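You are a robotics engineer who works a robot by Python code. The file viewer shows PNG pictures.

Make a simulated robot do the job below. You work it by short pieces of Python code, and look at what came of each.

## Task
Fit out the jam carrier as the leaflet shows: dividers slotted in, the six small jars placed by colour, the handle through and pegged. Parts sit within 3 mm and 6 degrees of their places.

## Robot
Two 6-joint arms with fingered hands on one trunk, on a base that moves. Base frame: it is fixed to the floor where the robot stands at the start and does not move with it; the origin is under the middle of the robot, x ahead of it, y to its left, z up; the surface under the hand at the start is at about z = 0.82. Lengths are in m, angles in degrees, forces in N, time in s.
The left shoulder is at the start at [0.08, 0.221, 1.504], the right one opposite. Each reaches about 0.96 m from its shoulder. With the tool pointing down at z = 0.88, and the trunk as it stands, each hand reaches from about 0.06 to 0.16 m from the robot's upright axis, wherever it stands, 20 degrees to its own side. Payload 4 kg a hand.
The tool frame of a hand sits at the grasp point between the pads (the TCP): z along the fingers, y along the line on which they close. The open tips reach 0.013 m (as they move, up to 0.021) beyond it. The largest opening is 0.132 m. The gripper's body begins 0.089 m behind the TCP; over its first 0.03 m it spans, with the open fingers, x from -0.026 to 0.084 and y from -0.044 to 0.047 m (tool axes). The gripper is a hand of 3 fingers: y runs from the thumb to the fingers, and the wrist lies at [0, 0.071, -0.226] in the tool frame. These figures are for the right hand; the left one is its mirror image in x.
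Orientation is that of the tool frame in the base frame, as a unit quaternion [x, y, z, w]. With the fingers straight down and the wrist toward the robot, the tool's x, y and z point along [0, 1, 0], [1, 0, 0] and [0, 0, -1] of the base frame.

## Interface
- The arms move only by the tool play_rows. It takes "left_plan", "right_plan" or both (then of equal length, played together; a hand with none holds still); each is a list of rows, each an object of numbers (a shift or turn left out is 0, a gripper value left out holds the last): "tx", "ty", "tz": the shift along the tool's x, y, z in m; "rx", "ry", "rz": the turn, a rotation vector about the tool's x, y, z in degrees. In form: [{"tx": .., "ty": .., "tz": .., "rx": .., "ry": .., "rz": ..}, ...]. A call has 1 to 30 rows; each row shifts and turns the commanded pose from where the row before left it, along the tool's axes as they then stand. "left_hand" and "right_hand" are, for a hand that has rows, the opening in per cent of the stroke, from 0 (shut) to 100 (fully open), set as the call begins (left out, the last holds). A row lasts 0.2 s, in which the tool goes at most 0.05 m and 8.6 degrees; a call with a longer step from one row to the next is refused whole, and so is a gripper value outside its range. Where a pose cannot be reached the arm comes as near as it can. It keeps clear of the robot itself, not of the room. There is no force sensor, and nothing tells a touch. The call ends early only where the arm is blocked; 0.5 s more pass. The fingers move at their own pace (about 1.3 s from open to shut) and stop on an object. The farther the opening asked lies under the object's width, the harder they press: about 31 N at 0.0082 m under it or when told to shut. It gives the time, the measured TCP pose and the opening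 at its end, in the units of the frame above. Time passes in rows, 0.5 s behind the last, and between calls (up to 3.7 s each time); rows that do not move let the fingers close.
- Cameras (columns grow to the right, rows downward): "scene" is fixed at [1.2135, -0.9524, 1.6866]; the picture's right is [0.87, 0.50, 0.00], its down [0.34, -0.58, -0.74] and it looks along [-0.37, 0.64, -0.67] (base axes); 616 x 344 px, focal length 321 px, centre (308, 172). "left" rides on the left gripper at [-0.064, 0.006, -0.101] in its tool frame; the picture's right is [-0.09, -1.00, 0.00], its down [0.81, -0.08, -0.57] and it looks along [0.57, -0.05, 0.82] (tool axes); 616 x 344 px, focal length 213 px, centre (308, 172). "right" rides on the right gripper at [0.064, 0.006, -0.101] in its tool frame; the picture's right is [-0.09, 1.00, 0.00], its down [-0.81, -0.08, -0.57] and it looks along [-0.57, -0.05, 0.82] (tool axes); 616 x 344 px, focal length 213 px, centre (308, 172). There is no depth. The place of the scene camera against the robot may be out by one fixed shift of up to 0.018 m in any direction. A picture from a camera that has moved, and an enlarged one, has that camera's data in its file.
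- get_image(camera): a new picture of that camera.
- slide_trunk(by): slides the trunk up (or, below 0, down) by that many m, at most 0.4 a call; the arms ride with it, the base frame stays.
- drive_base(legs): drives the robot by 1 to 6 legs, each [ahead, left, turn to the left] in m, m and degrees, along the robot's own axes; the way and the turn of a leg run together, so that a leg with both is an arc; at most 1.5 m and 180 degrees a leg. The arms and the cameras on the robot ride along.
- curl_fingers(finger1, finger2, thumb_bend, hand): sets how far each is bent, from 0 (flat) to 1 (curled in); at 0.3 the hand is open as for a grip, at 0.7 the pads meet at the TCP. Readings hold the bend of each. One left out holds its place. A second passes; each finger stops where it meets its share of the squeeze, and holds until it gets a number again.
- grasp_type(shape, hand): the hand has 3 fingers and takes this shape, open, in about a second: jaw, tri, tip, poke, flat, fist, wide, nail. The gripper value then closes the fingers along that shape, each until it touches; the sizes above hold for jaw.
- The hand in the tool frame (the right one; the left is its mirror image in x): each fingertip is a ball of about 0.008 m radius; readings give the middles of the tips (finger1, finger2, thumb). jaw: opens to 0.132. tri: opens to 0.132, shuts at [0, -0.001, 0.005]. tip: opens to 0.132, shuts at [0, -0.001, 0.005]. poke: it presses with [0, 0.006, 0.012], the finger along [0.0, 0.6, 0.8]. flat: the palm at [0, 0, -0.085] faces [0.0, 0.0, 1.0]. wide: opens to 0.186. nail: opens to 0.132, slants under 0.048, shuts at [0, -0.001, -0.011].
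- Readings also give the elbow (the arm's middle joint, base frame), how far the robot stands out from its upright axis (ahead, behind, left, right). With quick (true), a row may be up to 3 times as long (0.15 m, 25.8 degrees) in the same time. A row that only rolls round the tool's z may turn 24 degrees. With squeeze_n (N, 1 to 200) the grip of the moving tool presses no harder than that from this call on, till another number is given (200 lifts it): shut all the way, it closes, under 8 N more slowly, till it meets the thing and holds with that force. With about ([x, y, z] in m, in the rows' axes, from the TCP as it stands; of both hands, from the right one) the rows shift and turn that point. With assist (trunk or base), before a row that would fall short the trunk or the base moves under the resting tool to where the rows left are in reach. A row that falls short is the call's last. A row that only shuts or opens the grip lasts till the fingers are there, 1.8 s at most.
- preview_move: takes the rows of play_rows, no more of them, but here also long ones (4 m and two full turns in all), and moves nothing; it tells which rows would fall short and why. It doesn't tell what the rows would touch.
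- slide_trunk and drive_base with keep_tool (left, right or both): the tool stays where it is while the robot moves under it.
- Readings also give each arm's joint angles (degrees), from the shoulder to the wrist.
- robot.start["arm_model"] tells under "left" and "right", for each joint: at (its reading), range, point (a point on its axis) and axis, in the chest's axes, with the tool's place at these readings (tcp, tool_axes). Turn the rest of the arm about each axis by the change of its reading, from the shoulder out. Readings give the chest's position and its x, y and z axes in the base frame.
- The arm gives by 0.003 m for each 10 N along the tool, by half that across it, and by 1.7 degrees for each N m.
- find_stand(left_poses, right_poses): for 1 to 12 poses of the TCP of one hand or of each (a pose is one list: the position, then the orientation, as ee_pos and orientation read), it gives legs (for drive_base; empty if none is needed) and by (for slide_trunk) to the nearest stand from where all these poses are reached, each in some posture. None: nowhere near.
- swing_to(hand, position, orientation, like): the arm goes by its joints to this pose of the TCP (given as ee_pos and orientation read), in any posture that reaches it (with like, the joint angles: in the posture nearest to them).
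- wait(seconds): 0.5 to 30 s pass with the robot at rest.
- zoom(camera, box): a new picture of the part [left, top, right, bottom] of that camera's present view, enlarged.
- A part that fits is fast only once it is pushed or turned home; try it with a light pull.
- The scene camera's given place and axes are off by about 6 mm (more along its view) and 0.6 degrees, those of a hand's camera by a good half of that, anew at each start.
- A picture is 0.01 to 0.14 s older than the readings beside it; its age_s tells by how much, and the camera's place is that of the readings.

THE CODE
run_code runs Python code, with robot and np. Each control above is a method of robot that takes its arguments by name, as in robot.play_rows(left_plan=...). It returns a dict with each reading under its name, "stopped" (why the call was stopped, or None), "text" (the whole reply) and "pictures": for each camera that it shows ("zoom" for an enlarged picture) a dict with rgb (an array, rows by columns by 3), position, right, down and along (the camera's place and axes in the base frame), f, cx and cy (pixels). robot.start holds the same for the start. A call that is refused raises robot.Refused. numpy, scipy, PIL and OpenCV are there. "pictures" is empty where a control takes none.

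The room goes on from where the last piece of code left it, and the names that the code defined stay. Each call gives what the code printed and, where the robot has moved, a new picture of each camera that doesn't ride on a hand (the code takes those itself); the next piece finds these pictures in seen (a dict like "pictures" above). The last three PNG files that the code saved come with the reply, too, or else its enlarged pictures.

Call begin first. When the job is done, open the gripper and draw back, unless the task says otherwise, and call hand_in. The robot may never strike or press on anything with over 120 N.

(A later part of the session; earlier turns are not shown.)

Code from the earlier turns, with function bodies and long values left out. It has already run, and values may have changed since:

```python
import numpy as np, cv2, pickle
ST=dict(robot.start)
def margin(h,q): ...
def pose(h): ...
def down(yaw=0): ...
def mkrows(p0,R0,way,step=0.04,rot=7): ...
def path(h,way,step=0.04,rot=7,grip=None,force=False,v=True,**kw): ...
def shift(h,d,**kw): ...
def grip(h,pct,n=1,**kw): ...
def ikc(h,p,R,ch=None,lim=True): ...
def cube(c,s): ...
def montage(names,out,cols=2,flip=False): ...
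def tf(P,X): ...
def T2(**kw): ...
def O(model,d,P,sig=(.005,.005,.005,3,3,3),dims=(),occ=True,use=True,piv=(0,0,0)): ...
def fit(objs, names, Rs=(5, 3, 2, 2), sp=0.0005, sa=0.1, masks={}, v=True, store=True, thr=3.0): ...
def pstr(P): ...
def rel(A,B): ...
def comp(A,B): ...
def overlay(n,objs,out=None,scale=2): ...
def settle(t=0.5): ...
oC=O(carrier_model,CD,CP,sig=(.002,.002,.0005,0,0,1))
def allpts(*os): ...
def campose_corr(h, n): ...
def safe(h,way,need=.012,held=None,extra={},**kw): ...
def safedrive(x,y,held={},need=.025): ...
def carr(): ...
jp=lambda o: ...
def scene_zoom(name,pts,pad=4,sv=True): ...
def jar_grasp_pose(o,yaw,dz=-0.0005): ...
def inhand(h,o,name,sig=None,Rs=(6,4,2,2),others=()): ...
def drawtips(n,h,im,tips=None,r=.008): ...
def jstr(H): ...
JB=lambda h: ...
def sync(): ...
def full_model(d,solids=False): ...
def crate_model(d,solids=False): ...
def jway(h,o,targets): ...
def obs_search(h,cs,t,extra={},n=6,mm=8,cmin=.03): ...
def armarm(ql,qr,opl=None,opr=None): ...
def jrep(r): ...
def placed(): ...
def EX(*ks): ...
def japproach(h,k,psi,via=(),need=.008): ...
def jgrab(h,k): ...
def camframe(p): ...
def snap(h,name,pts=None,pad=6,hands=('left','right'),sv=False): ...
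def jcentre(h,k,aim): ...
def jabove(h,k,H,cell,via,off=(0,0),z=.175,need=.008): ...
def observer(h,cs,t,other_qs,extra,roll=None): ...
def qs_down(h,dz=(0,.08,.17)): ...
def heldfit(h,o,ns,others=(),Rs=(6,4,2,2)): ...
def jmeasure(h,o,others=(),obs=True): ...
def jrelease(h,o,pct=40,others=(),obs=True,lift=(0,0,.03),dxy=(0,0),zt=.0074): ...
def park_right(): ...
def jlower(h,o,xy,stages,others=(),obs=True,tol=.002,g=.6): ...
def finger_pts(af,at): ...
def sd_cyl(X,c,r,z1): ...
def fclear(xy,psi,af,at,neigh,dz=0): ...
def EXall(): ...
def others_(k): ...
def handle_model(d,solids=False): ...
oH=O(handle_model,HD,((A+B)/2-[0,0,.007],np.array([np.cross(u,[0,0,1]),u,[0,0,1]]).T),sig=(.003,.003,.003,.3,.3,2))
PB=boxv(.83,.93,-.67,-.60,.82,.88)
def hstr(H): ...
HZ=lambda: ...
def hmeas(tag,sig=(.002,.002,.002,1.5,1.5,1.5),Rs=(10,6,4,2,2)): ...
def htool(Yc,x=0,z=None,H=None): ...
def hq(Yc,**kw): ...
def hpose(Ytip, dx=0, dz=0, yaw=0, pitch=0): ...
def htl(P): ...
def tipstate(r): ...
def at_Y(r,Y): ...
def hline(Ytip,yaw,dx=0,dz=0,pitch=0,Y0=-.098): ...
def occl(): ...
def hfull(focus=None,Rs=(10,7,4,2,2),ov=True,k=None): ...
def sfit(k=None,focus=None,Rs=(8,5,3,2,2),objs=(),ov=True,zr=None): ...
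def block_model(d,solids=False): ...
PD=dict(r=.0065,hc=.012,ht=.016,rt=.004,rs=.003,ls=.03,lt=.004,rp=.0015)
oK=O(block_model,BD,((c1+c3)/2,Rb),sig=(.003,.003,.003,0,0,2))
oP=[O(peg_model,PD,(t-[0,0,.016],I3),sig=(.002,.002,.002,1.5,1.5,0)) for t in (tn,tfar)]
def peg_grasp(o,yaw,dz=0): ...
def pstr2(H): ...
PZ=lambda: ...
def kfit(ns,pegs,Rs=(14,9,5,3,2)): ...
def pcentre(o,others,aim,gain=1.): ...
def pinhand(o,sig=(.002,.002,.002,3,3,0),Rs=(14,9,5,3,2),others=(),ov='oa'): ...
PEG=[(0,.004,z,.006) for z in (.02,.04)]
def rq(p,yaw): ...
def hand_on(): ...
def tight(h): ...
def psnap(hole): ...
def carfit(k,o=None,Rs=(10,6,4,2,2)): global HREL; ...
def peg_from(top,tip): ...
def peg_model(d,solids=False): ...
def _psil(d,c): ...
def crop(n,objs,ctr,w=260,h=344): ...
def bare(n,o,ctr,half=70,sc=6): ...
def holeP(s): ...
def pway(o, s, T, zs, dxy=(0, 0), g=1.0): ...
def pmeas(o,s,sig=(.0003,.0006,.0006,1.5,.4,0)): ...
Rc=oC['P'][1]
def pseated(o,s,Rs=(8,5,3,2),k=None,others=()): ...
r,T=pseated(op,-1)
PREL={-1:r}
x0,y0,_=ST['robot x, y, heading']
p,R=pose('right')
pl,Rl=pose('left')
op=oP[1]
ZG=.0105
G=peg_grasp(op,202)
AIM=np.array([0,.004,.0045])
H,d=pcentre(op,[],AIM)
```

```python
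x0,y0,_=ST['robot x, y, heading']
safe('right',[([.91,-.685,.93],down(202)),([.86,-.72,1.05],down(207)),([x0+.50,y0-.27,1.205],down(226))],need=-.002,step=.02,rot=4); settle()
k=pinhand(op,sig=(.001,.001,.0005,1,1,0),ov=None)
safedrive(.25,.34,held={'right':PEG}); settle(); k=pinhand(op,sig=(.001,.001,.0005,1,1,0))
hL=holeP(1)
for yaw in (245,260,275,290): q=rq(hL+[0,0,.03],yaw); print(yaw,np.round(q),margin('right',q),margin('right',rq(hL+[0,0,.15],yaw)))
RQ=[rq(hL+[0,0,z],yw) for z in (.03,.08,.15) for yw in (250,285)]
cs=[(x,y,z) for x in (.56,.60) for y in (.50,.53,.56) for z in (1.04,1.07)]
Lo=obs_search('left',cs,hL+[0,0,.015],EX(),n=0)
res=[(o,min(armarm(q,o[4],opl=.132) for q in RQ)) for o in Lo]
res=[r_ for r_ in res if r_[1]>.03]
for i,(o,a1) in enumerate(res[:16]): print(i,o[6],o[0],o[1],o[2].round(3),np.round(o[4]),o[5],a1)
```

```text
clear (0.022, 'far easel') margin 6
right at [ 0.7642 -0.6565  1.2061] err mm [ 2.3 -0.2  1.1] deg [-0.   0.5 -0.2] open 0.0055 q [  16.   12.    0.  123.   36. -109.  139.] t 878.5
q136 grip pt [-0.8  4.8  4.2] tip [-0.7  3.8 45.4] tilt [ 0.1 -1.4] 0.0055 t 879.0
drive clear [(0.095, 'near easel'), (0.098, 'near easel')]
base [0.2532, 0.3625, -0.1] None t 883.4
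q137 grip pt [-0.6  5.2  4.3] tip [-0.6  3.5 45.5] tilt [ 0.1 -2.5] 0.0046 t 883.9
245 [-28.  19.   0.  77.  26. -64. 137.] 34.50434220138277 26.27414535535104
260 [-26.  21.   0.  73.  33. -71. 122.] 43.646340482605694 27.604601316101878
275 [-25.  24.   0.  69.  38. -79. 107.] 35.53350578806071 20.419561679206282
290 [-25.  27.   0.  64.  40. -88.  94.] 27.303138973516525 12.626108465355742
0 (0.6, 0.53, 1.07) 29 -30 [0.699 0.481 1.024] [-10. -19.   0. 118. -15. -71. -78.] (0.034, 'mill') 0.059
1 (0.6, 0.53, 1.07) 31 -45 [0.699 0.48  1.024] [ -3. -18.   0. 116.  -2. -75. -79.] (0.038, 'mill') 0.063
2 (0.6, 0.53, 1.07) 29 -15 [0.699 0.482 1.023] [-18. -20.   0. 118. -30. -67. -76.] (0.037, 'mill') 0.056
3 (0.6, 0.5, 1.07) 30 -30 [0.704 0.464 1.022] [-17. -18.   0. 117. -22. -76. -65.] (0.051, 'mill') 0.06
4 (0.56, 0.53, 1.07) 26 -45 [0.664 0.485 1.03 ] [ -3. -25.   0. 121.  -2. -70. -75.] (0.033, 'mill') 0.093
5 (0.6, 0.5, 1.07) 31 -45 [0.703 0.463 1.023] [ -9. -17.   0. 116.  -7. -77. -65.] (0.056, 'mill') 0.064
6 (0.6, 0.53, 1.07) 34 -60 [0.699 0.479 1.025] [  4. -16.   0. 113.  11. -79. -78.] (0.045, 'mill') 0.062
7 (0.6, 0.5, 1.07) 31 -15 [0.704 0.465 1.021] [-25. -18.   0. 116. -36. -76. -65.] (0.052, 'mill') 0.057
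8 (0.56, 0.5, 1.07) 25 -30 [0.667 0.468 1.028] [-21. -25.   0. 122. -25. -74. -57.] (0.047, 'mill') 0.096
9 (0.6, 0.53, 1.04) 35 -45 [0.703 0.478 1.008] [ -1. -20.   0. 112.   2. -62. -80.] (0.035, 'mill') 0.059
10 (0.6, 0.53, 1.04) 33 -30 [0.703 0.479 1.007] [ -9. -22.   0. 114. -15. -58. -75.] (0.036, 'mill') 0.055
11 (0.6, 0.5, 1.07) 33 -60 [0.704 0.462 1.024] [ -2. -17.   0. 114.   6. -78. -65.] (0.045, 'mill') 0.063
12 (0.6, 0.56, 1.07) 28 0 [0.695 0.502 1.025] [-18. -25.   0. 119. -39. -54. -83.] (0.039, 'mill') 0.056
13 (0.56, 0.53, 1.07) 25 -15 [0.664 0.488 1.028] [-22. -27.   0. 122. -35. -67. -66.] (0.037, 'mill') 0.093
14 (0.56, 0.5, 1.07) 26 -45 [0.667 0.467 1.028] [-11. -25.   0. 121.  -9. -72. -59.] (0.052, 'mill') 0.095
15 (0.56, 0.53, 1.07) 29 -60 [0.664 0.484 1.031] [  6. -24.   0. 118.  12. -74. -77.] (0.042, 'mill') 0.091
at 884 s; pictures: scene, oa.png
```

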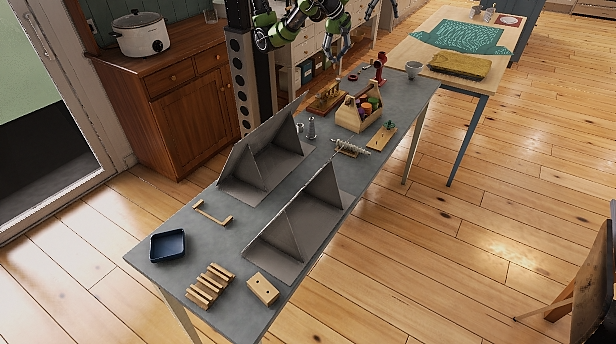

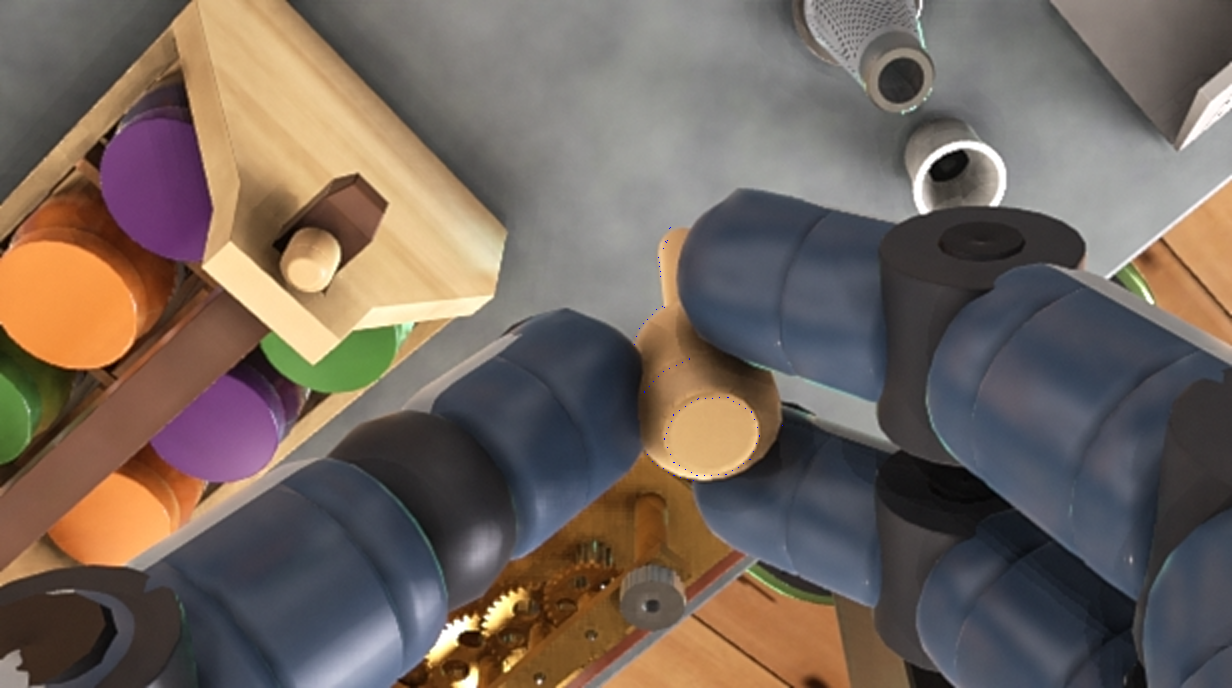

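```python
o=res[5][0]
safe('left',[(np.array([.70,.52,1.13]),o[3]),(o[2],o[3])],extra=EX(),need=.03,step=.03); settle()
snap('left','w8',allpts(oC,oH),pad=3); oC['sig']=np.array([.005,.005,.002,0,0,1.])
fit([oC]+occl(),['w8'],sp=.0006,sa=.1,Rs=(14,10,6,4,2,2),v=False); print(pstr(oC['P'])); hand_on(); overlay('w8',[oC,oH]+occl(),'oa')
hL=holeP(1); Rr=down(250)
way=[([.80,.28,1.17],down(240)),(hL+[0,0,.14],Rr),(hL-Rr[:,1]*.0035+Rc@np.array([0,.001,.0455+.028]),Rr)]
rows,poses=mkrows(*pose('right'),way,.03,7); q=np.array(ST['right_joint angles']); aa=[]
for p_,R_ in poses:
    q=min(ikc('right',p_,R_,lim=False),key=lambda s:np.abs(s-q).sum()); aa.append(armarm(q,np.array(ST['left_joint angles']),opl=.132))
print(min(aa)); assert min(aa)>.03
safe('right',way,extra=EX(),held=PEG,need=.005,step=.02,rot=4); settle()
kA=psnap(hL); TA=carfit(kA,op)
p,R=pose('right'); safe('right',[(p,down(287))],need=0.01,extra=EX(),rot=4); settle()
kB=psnap(hL); TB=carfit(kB,op)
for n_,o_ in ((kA+'b','oa'),(kB+'b','ob'),(kB+'d','oc')): overlay(n_,[oC,oH]+occl(),o_)
```

```text
clear (0.039, 'mill') margin 8
left at [0.703  0.4617 1.0263] err mm [-0.4 -1.1  3.7] deg [ 0.3  0.1 -0.3] open 0.1319 q [-10. -18.   0. 117.  -8. -78. -65.] t 887.6
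[783.2 321.7 822.7] mm  ypr [-9.57  0.    0.  ]
0.081
clear (0.012, 'crate_model40_10') margin 7
right at [0.8039 0.4391 1.0451] err mm [0.7 0.6 0.2] deg [ 0.2 -0.3 -0.2] open 0.0045 q [-28.  19.   0.  84.  27. -73. 136.] t 894.0
q138 handle [ 0.1  0.4 -1. ] mm  ypr [0.22 0.51 0.07] | carrier [784.7 321.2 822.6] mm  ypr [-9.64  0.    0.  ]
clear (0.044, 'crate_model40_10') margin 23
right at [0.8038 0.4355 1.0454] err mm [-0.2 -3.5  0.1] deg [0.1 0.2 0.2] open 0.0045 q [-25.  26.   0.  73.  40. -92. 102.] t 896.8
q139 handle [ 0.2  0.5 -1. ] mm  ypr [0.29 0.45 0.07] | carrier [784.6 321.  822. ] mm  ypr [-9.74  0.    0.  ]
at 897 s; pictures: scene, oa.png, ob.png, oc.png
```

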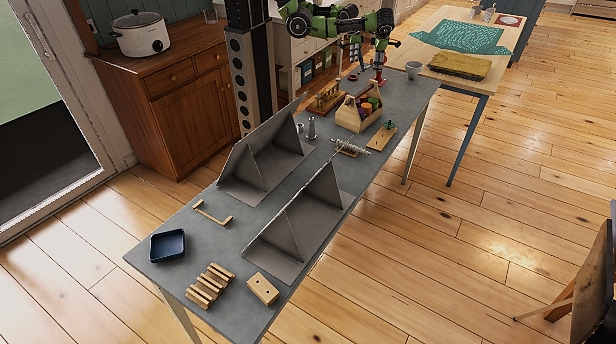

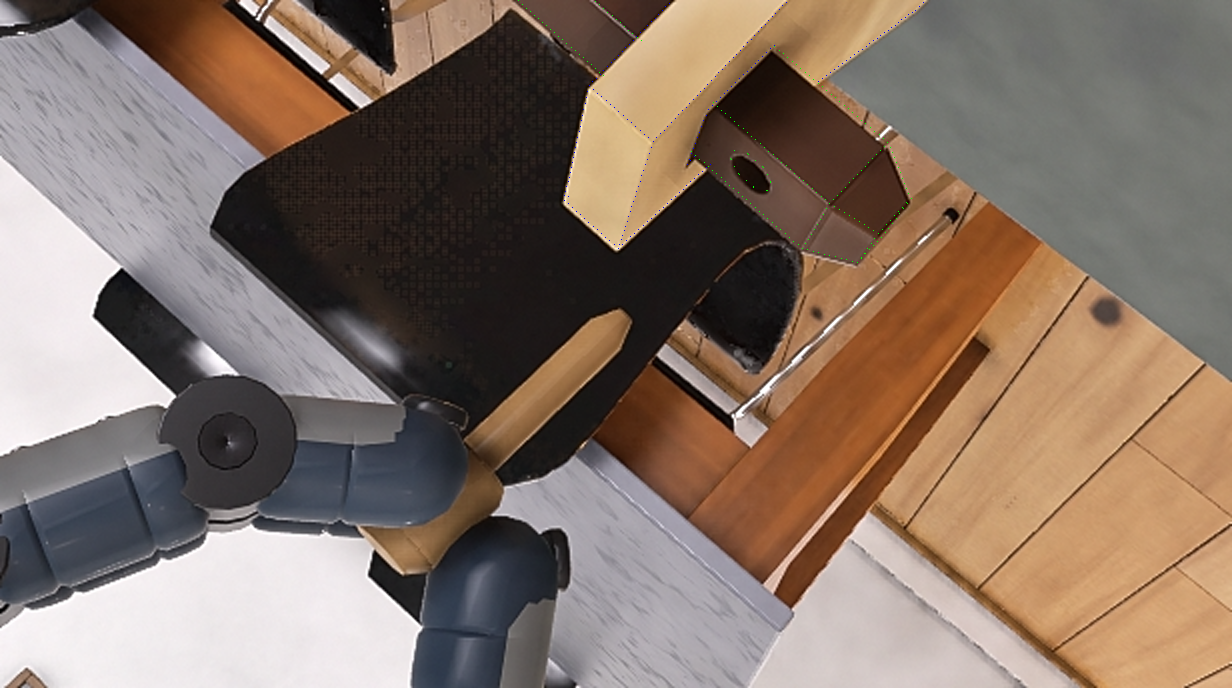

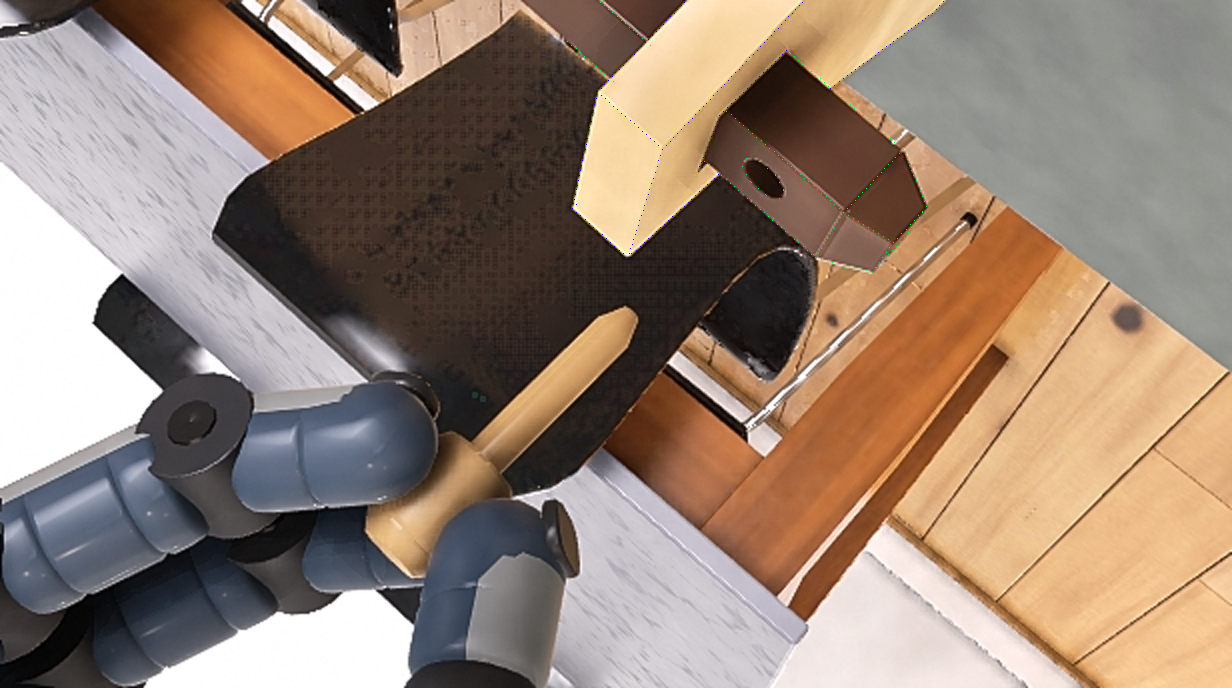

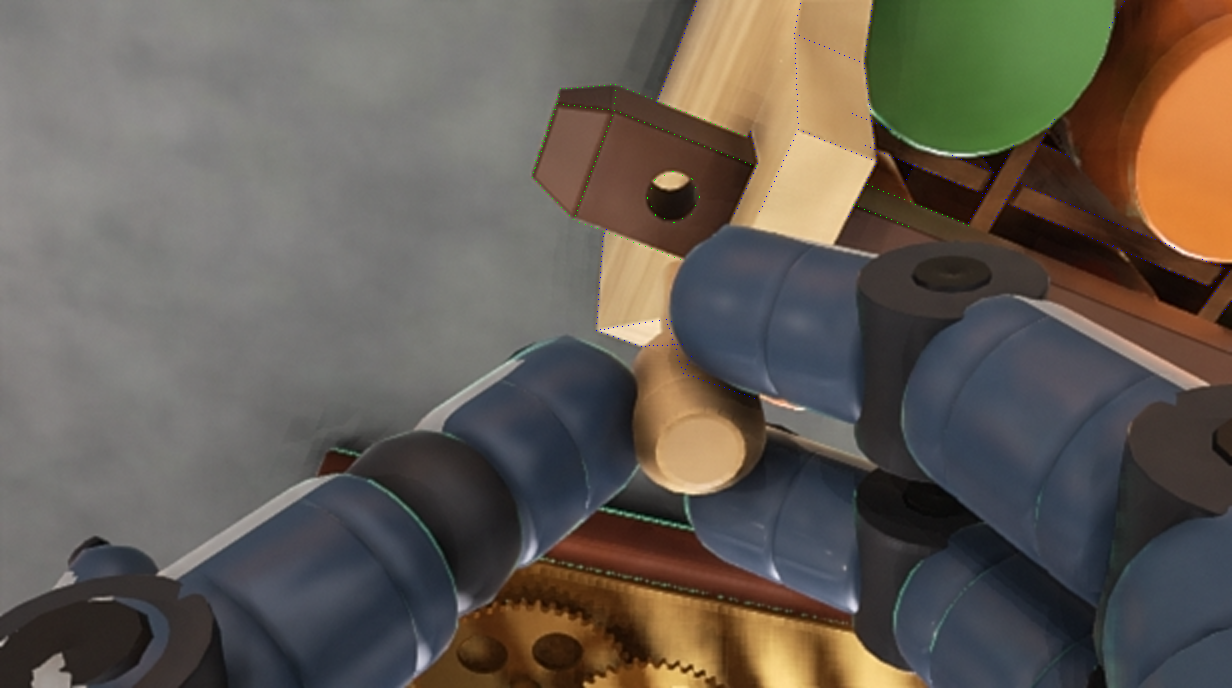

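```python
tip=T2(**{kA+'bt':(625,316),kB+'bt':(631,314)}); top=T2(**{kB+'dt':(700,448),kB+'bt':(392,558)}); print(tip,top,np.linalg.norm(tip[0]-top[0]))
ot=O(peg_model,PD,peg_from(top[0],tip[0]),sig=(.002,.002,.002,4,4,0),piv=(0,0,0))
ns=[kA+'bt',kB+'bt',kA+'dt',kB+'dt']
fit([ot],ns,sp=.0002,sa=.02,Rs=(6,4,3,2,2)); print(pstr2(ot['P']))
ctr=tf(ot['P'],np.array([0,0,-.005]))
montage([bare(n,ot,ctr,half=95,sc=4) for n in (kA+'bt',kB+'bt',kA+'dt')],'oa',cols=3)
```

```text
(array([-0.0003,  0.0039,  0.0445]), [[-0.5, 0.4], [0.4, -0.5]]) (array([ 0.0014,  0.005 , -0.0028]), [[-0.2, -0.1], [-0.1, -0.1]]) 0.0473408888261986
fit [('q138bt', 49, 0.29), ('q139bt', 49, 0.11), ('q138dt', 28, 0.35), ('q139dt', 30, 0.35)] {}
   peg_model [-0.2  4.3 12.8] mm  ypr [  -0.02   -1.02 -178.62] sd [0.89 0.87 0.88 0.17 0.25 0.  ]
grip pt [-0.   4.5  2.3] tip [-0.7  3.5 43.5] tilt [-1.  -1.4]
at 897 s; pictures: oa.png
```

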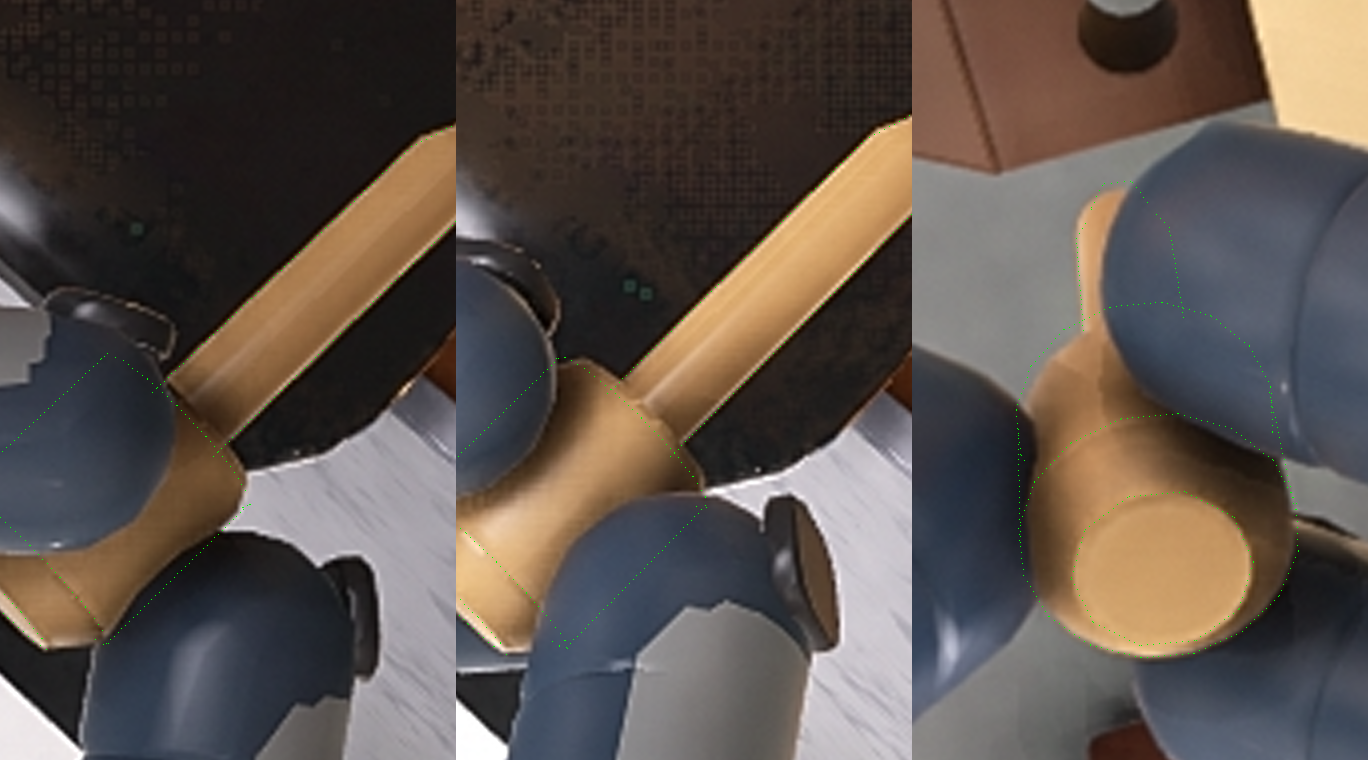

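```python
op['H']=ot['P']
path('right',pway(op,1,TB,[.024,.005],dxy=(0,.0003)),step=.004,rot=1); settle()
T,tip=pmeas(op,1)
```

```text
right at [0.8029 0.438  1.0199] err mm [ 0.6  1.6 -0.2] deg [-0.2  0.2 -0.2] open 0.0045 q [-26.  25.   0.  71.  38. -88. 100.] t 899.2
q140 handle [ 0.2  0.5 -1.1] mm  ypr [0.24 0.43 0.06] | carrier [784.1 320.5 822.7] mm  ypr [-9.75  0.    0.  ]
q140 tip-hole [-0.4  0.5  5.6] head underside [-0.2  0.4 36.3] lean [ 0.3 -0.2] | grip pt [-0.1  4.4  2.3] tip [-0.8  3.3 43.5] tilt [-1.1 -1.6] | ball centres over board top [27.7 28.2 28.6]
at 900 s; pictures: scene, ob.png, oc.png
```

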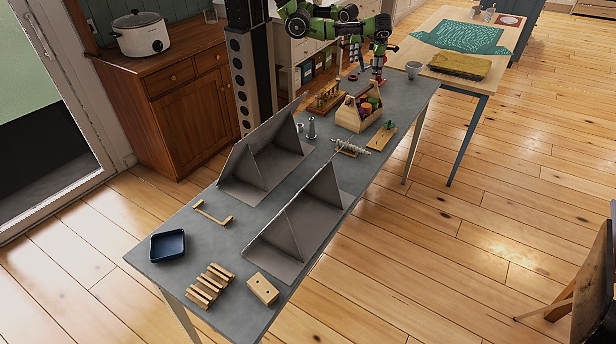

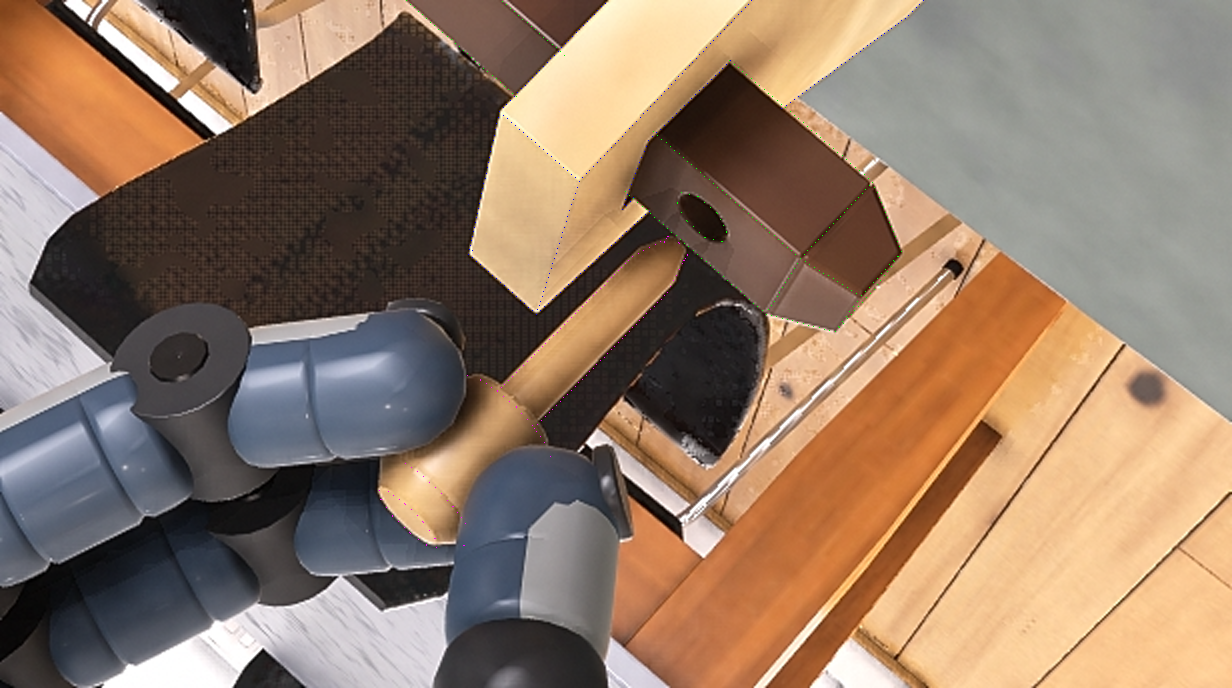

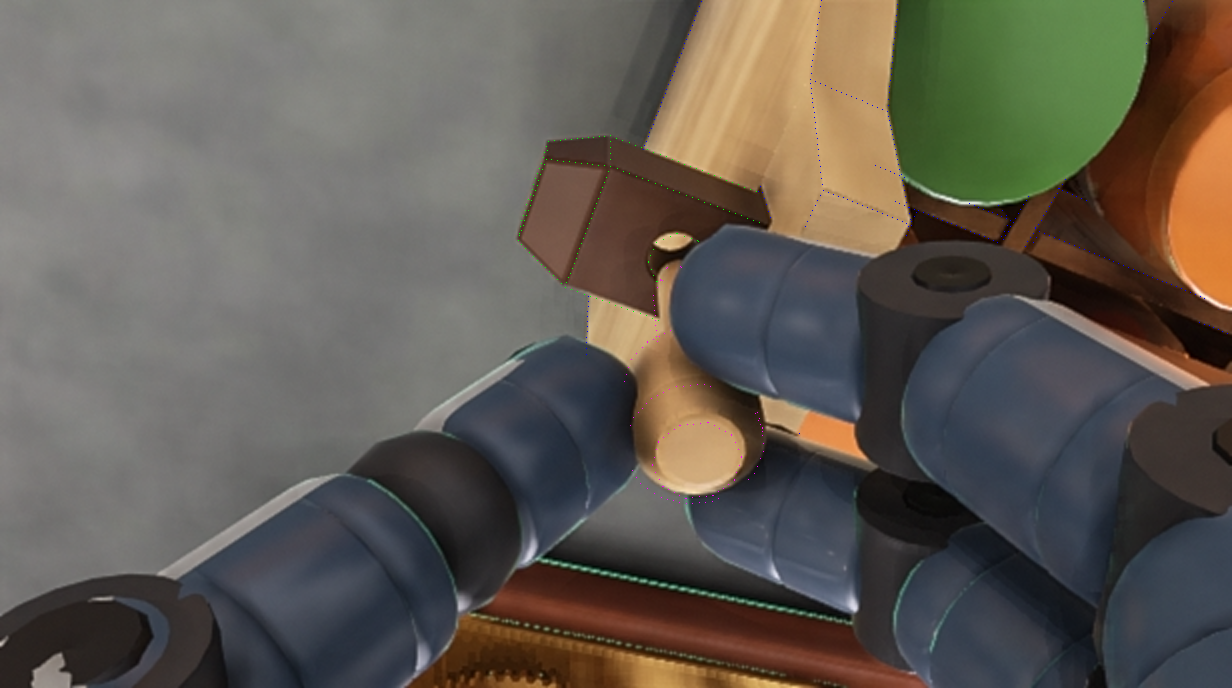

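```python
path('right',pway(op,1,T,[.002,-.003],dxy=(0,.0002),g=.6),step=.0015,rot=1); settle()
T,tip=pmeas(op,1)
if np.abs(tip[:2]).max()<.0013 and tip[2]<-.001:
    path('right',pway(op,1,T,[-.006,-.0118],dxy=(0,.0002),g=.6),step=.0015,rot=1); settle()
    T,tip=pmeas(op,1)
```

```text
right at [0.803  0.439  1.0107] err mm [-0.1  0.9 -0.7] deg [-0.2 -0.1  0.1] open 0.0052 q [-26.  25.   0.  69.  38. -87.  99.] t 901.4
q141 handle [ 0.6  0.4 -1. ] mm  ypr [-0.    0.34  0.07] | carrier [784.  320.8 822. ] mm  ypr [-9.65  0.    0.  ]
q141 tip-hole [-0.2  0.3 -3.6] head underside [-0.4  0.6 27.1] lean [-0.4  0.7] | grip pt [-0.1  4.4  2.3] tip [-0.7  3.7 43.5] tilt [-0.9 -1. ] | ball centres over board top [20.1 19.2 19.4]
right at [0.8044 0.4365 1.0019] err mm [ 0.9 -2.2 -0.6] deg [-0.   0.3 -0.1] open 0.0052 q [-26.  26.   0.  67.  38. -86.  98.] t 903.5
q142 handle [ 0.5  0.3 -1. ] mm  ypr [-0.06  0.24  0.08] | carrier [784.3 321.4 822.3] mm  ypr [-9.68  0.    0.  ]
q142 tip-hole [  0.1   0.  -11. ] head underside [-0.   0.2 19.6] lean [-0.3  0.3] | grip pt [-0.1  4.5  2.5] tip [-0.6  3.8 43.6] tilt [-0.7 -0.9] | ball centres over board top [12.8 11.9 12.2]
at 904 s; pictures: scene, ob.png, oc.png
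```

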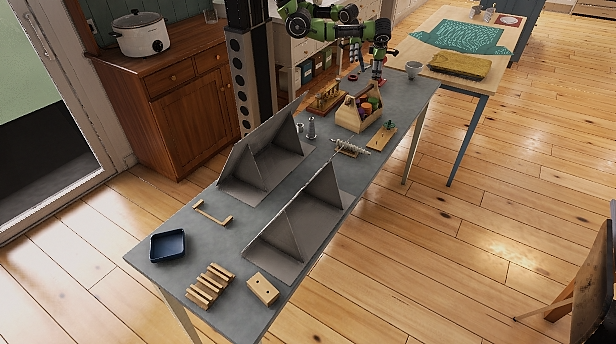

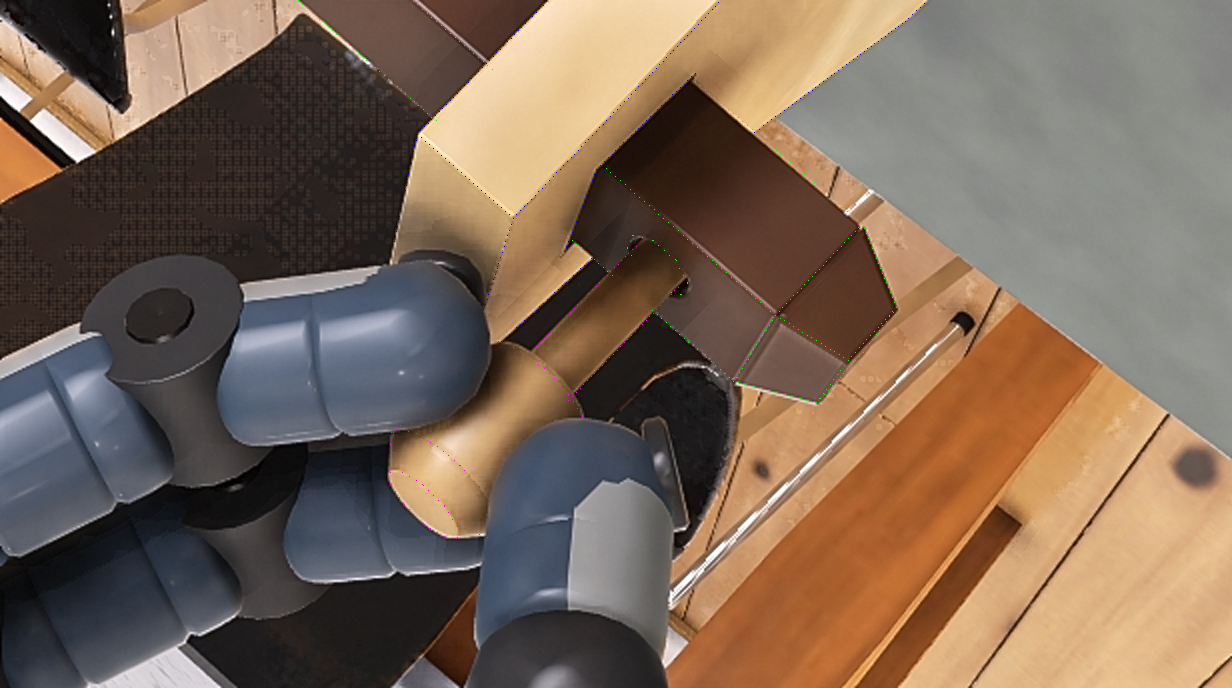

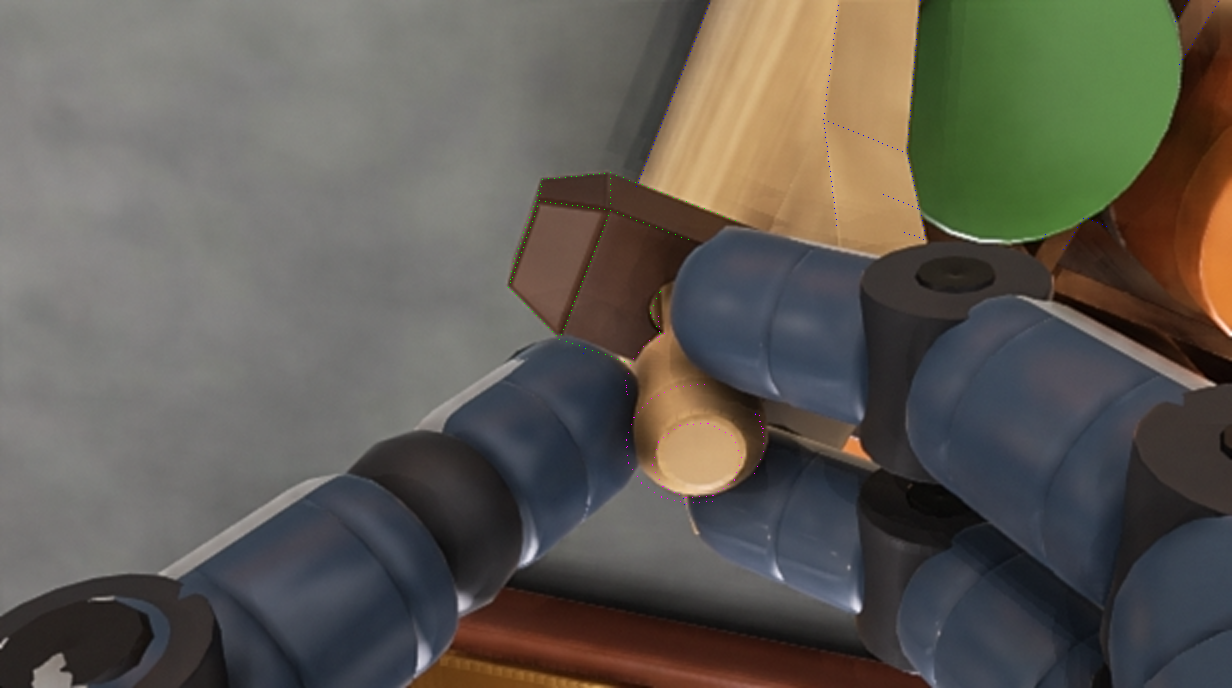

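```python
grip('right',14,squeeze_n=20); settle(1.0)
r,T=pseated(op,1); PREL[1]=r
```

```text
right open 0.0187 bend [0.65, 0.65, 0.65] tips [[0.0122, 0.0176, 0.0051], [-0.0117, 0.0162, 0.0051], [-0.0002, -0.0187, 0.0028]] None
q143 handle [ 0.5  0.6 -1. ] mm  ypr [-0.18  0.22  0.07] | carrier [784.3 321.2 822.5] mm  ypr [-9.65  0.    0.  ]
q143 peg in carrier [  0.9 114.6 149.7] above handle top [0.2 0.7 1.1] lean [0.5 0.1]
at 906 s; pictures: scene, ob.png, oc.png
```

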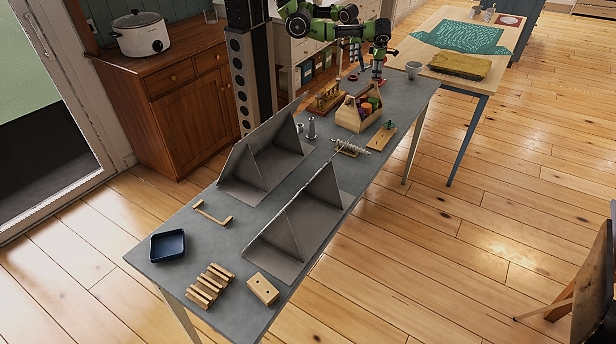

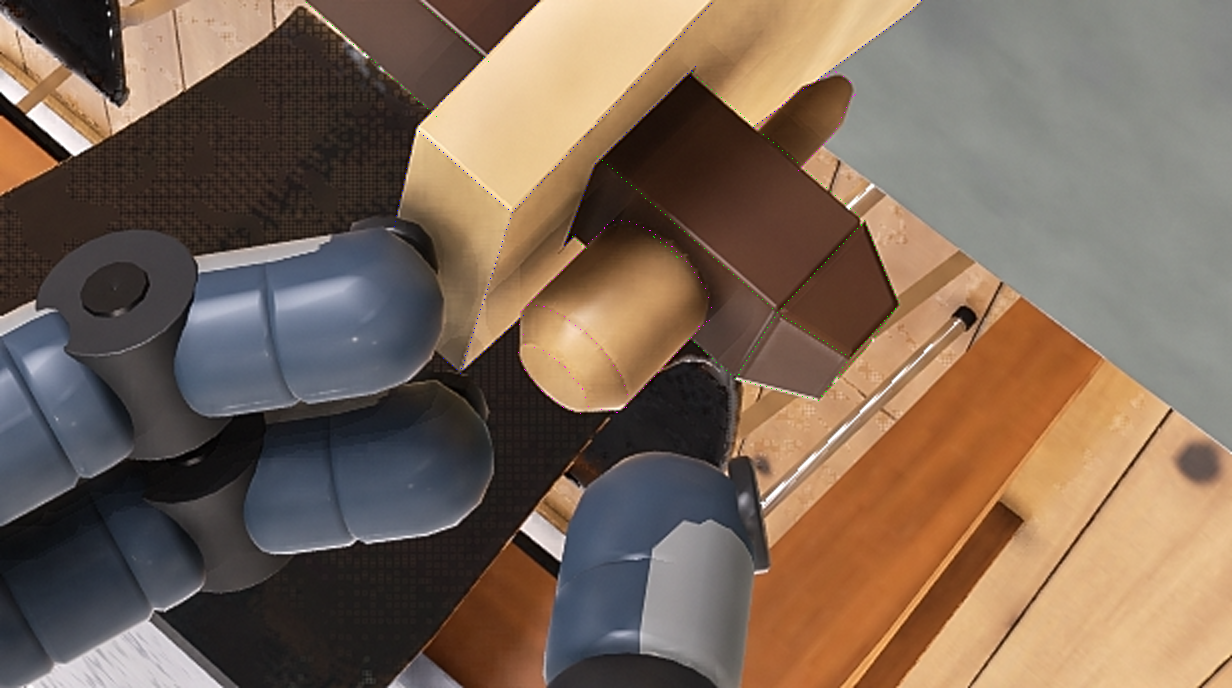

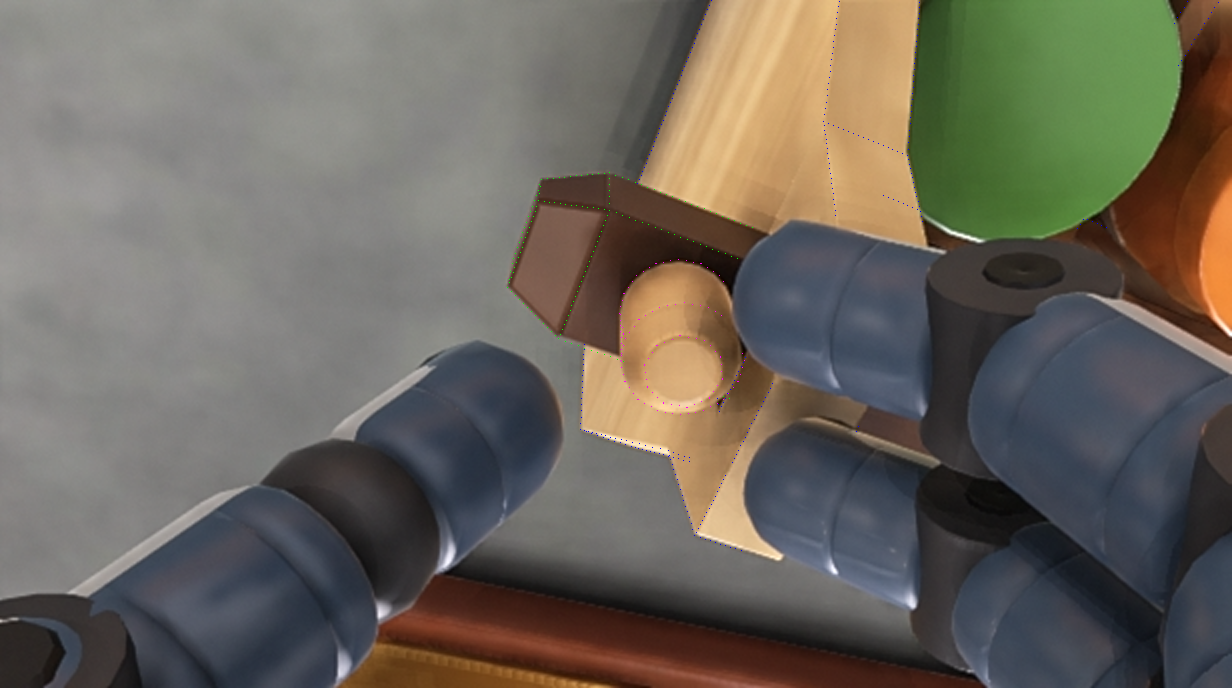

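```python
shift('right',[0,0,.008],step=.003,v=False); grip('right',45); settle()
def pegpose(o,s):
    k=psnap(holeP(s)); o['P']=comp(oC['P'],PREL[s]); T=carfit(k,o,Rs=(7,5,3)); o['P']=comp(oC['P'],PREL[s])
    o['piv']=np.zeros(3); o['sig']=np.array([.0007,.0007,.0015,2,2,0])
    fit([oC,oH,o]+occl(),[k+c for c in 'cdab'],sp=.001,sa=.12,Rs=(6,4,3,2),v=False,warm=True); r=rel(oC['P'],o['P']); PREL[s]=r
    T=campose_corr('right',k+'d'); tips=(tf(T,np.array(ST['right_fingertips']))-tf(o['P'],np.array([0,0,PD['ht']])))
    print(k,'peg',(r[0]*1e3).round(1),'over handle',((o['P'][0]-holeP(s))*1e3).round(1),'lean',np.degrees(r[1][:2,2]).round(1),'tips - peg top',(tips*1e3).round(1).tolist())
    overlay(k+'b',[oC,oH,o]+occl(),'ob'); overlay(k+'d',[oC,oH,o]+occl(),'oc'); return tips,k
tips,k=pegpose(op,1)
shift('right',-tips[2]*[1,1,0],step=.006,v=False); shift('right',[0,0,.0125-tips[2][2]],step=.002); settle()
tips,k0=pegpose(op,1)
```

```text
right open 0.0581 bend [0.52, 0.52, 0.52] tips [[0.0125, 0.0374, 0.0044], [-0.0123, 0.0367, 0.0047], [-0.0003, -0.0387, 0.0041]] None
q144 handle [ 0.7  0.4 -1. ] mm  ypr [-0.01  0.26  0.09] | carrier [784.3 320.9 822.4] mm  ypr [-9.7  0.   0. ]
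q144 peg [  0.8 114.6 149.9] over handle [0.2 0.9 1.3] lean [0.8 0. ] tips - peg top [[20.9, -28.9, 20.4], [-3.0, -35.6, 19.7], [-13.7, 40.0, 18.7]]
right at [0.8177 0.3969 1.0052] err mm [0.4 0.3 0.3] deg [-0.1  0.1 -0. ] open 0.0586 q [-21.  25.   0.  69.  38. -90.  95.] t 911.7
q145 handle [ 0.9  0.6 -1.1] mm  ypr [0.11 0.21 0.11] | carrier [784.1 320.4 822.8] mm  ypr [-9.79  0.    0.  ]
q145 peg [  0.7 114.6 149.7] over handle [0.1 0.8 1.1] lean [0.1 0.1] tips - peg top [[35.8, -69.2, 14.3], [11.9, -75.9, 13.7], [1.2, -0.3, 12.8]]
at 912 s; pictures: scene, ob.png, oc.png
```

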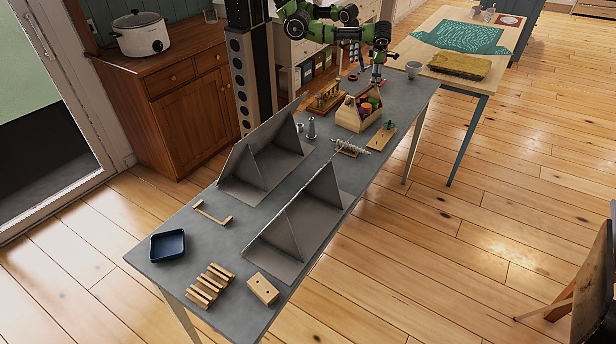

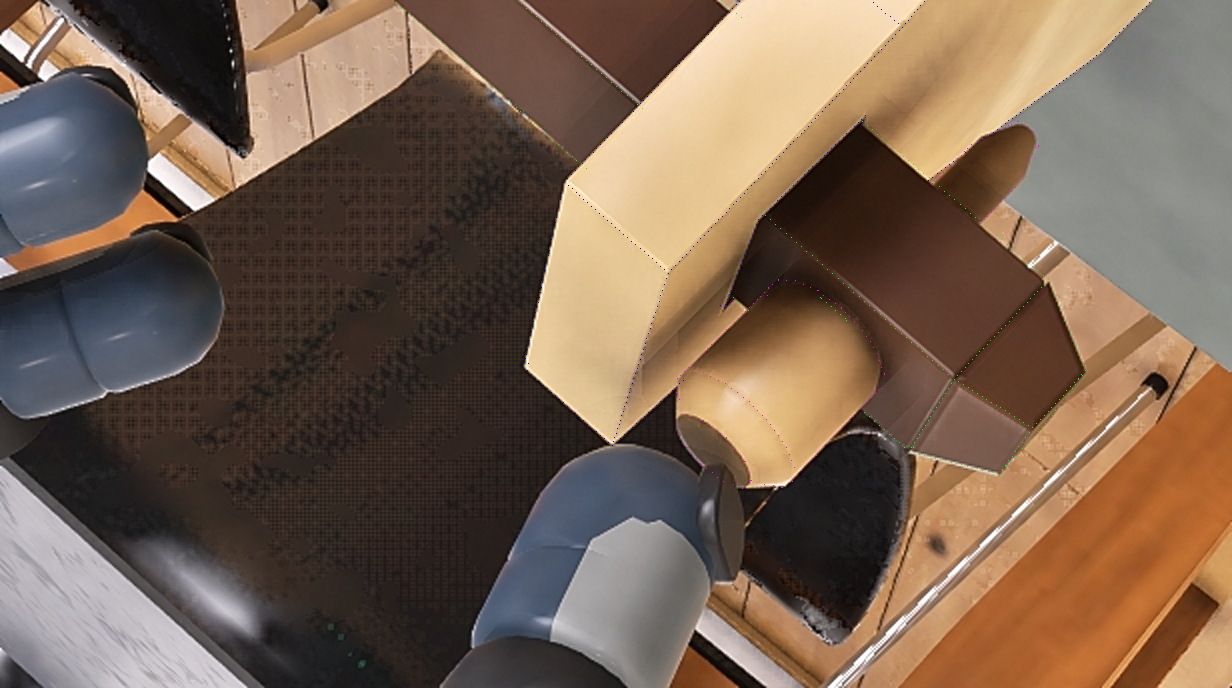

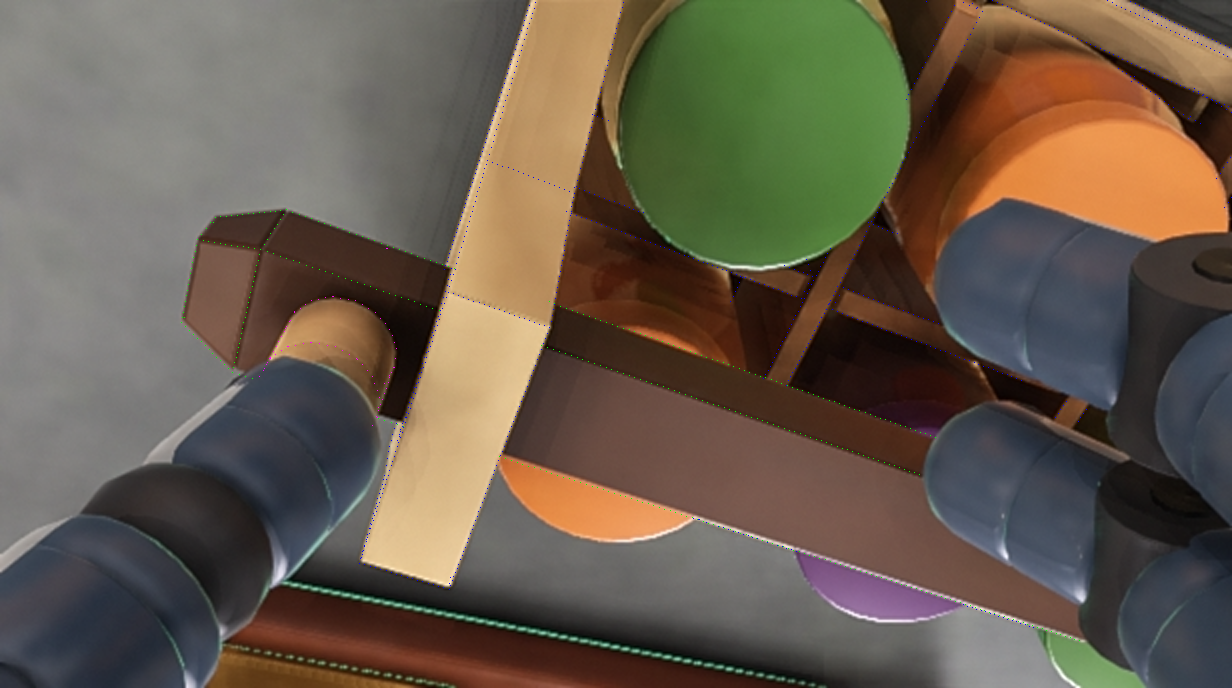

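```python
shift('right',[0,0,-.0045],step=.001); settle()
tips,k1=pegpose(op,1); print(ST['right_fingertips'])
```

```text
right at [0.8184 0.3963 1.0039] err mm [ 0.7 -0.6  3. ] deg [0.2 0.  0.2] open 0.0583 q [-21.  25.   0.  68.  39. -89.  94.] t 913.3
q146 handle [ 1.   0.6 -1. ] mm  ypr [0.13 0.12 0.02] | carrier [784.4 321.  822.5] mm  ypr [-9.77  0.    0.  ]
q146 peg [  0.9 114.9 149.6] over handle [0.3 1.  1.1] lean [-0.1  0.6] tips - peg top [[35.2, -69.8, 11.0], [11.3, -76.4, 10.4], [1.2, -1.0, 10.1]]
[[0.0125, 0.0374, 0.0044], [-0.0123, 0.0367, 0.0047], [0.0004, -0.0383, 0.004]]
at 914 s; pictures: scene, ob.png, oc.png
```

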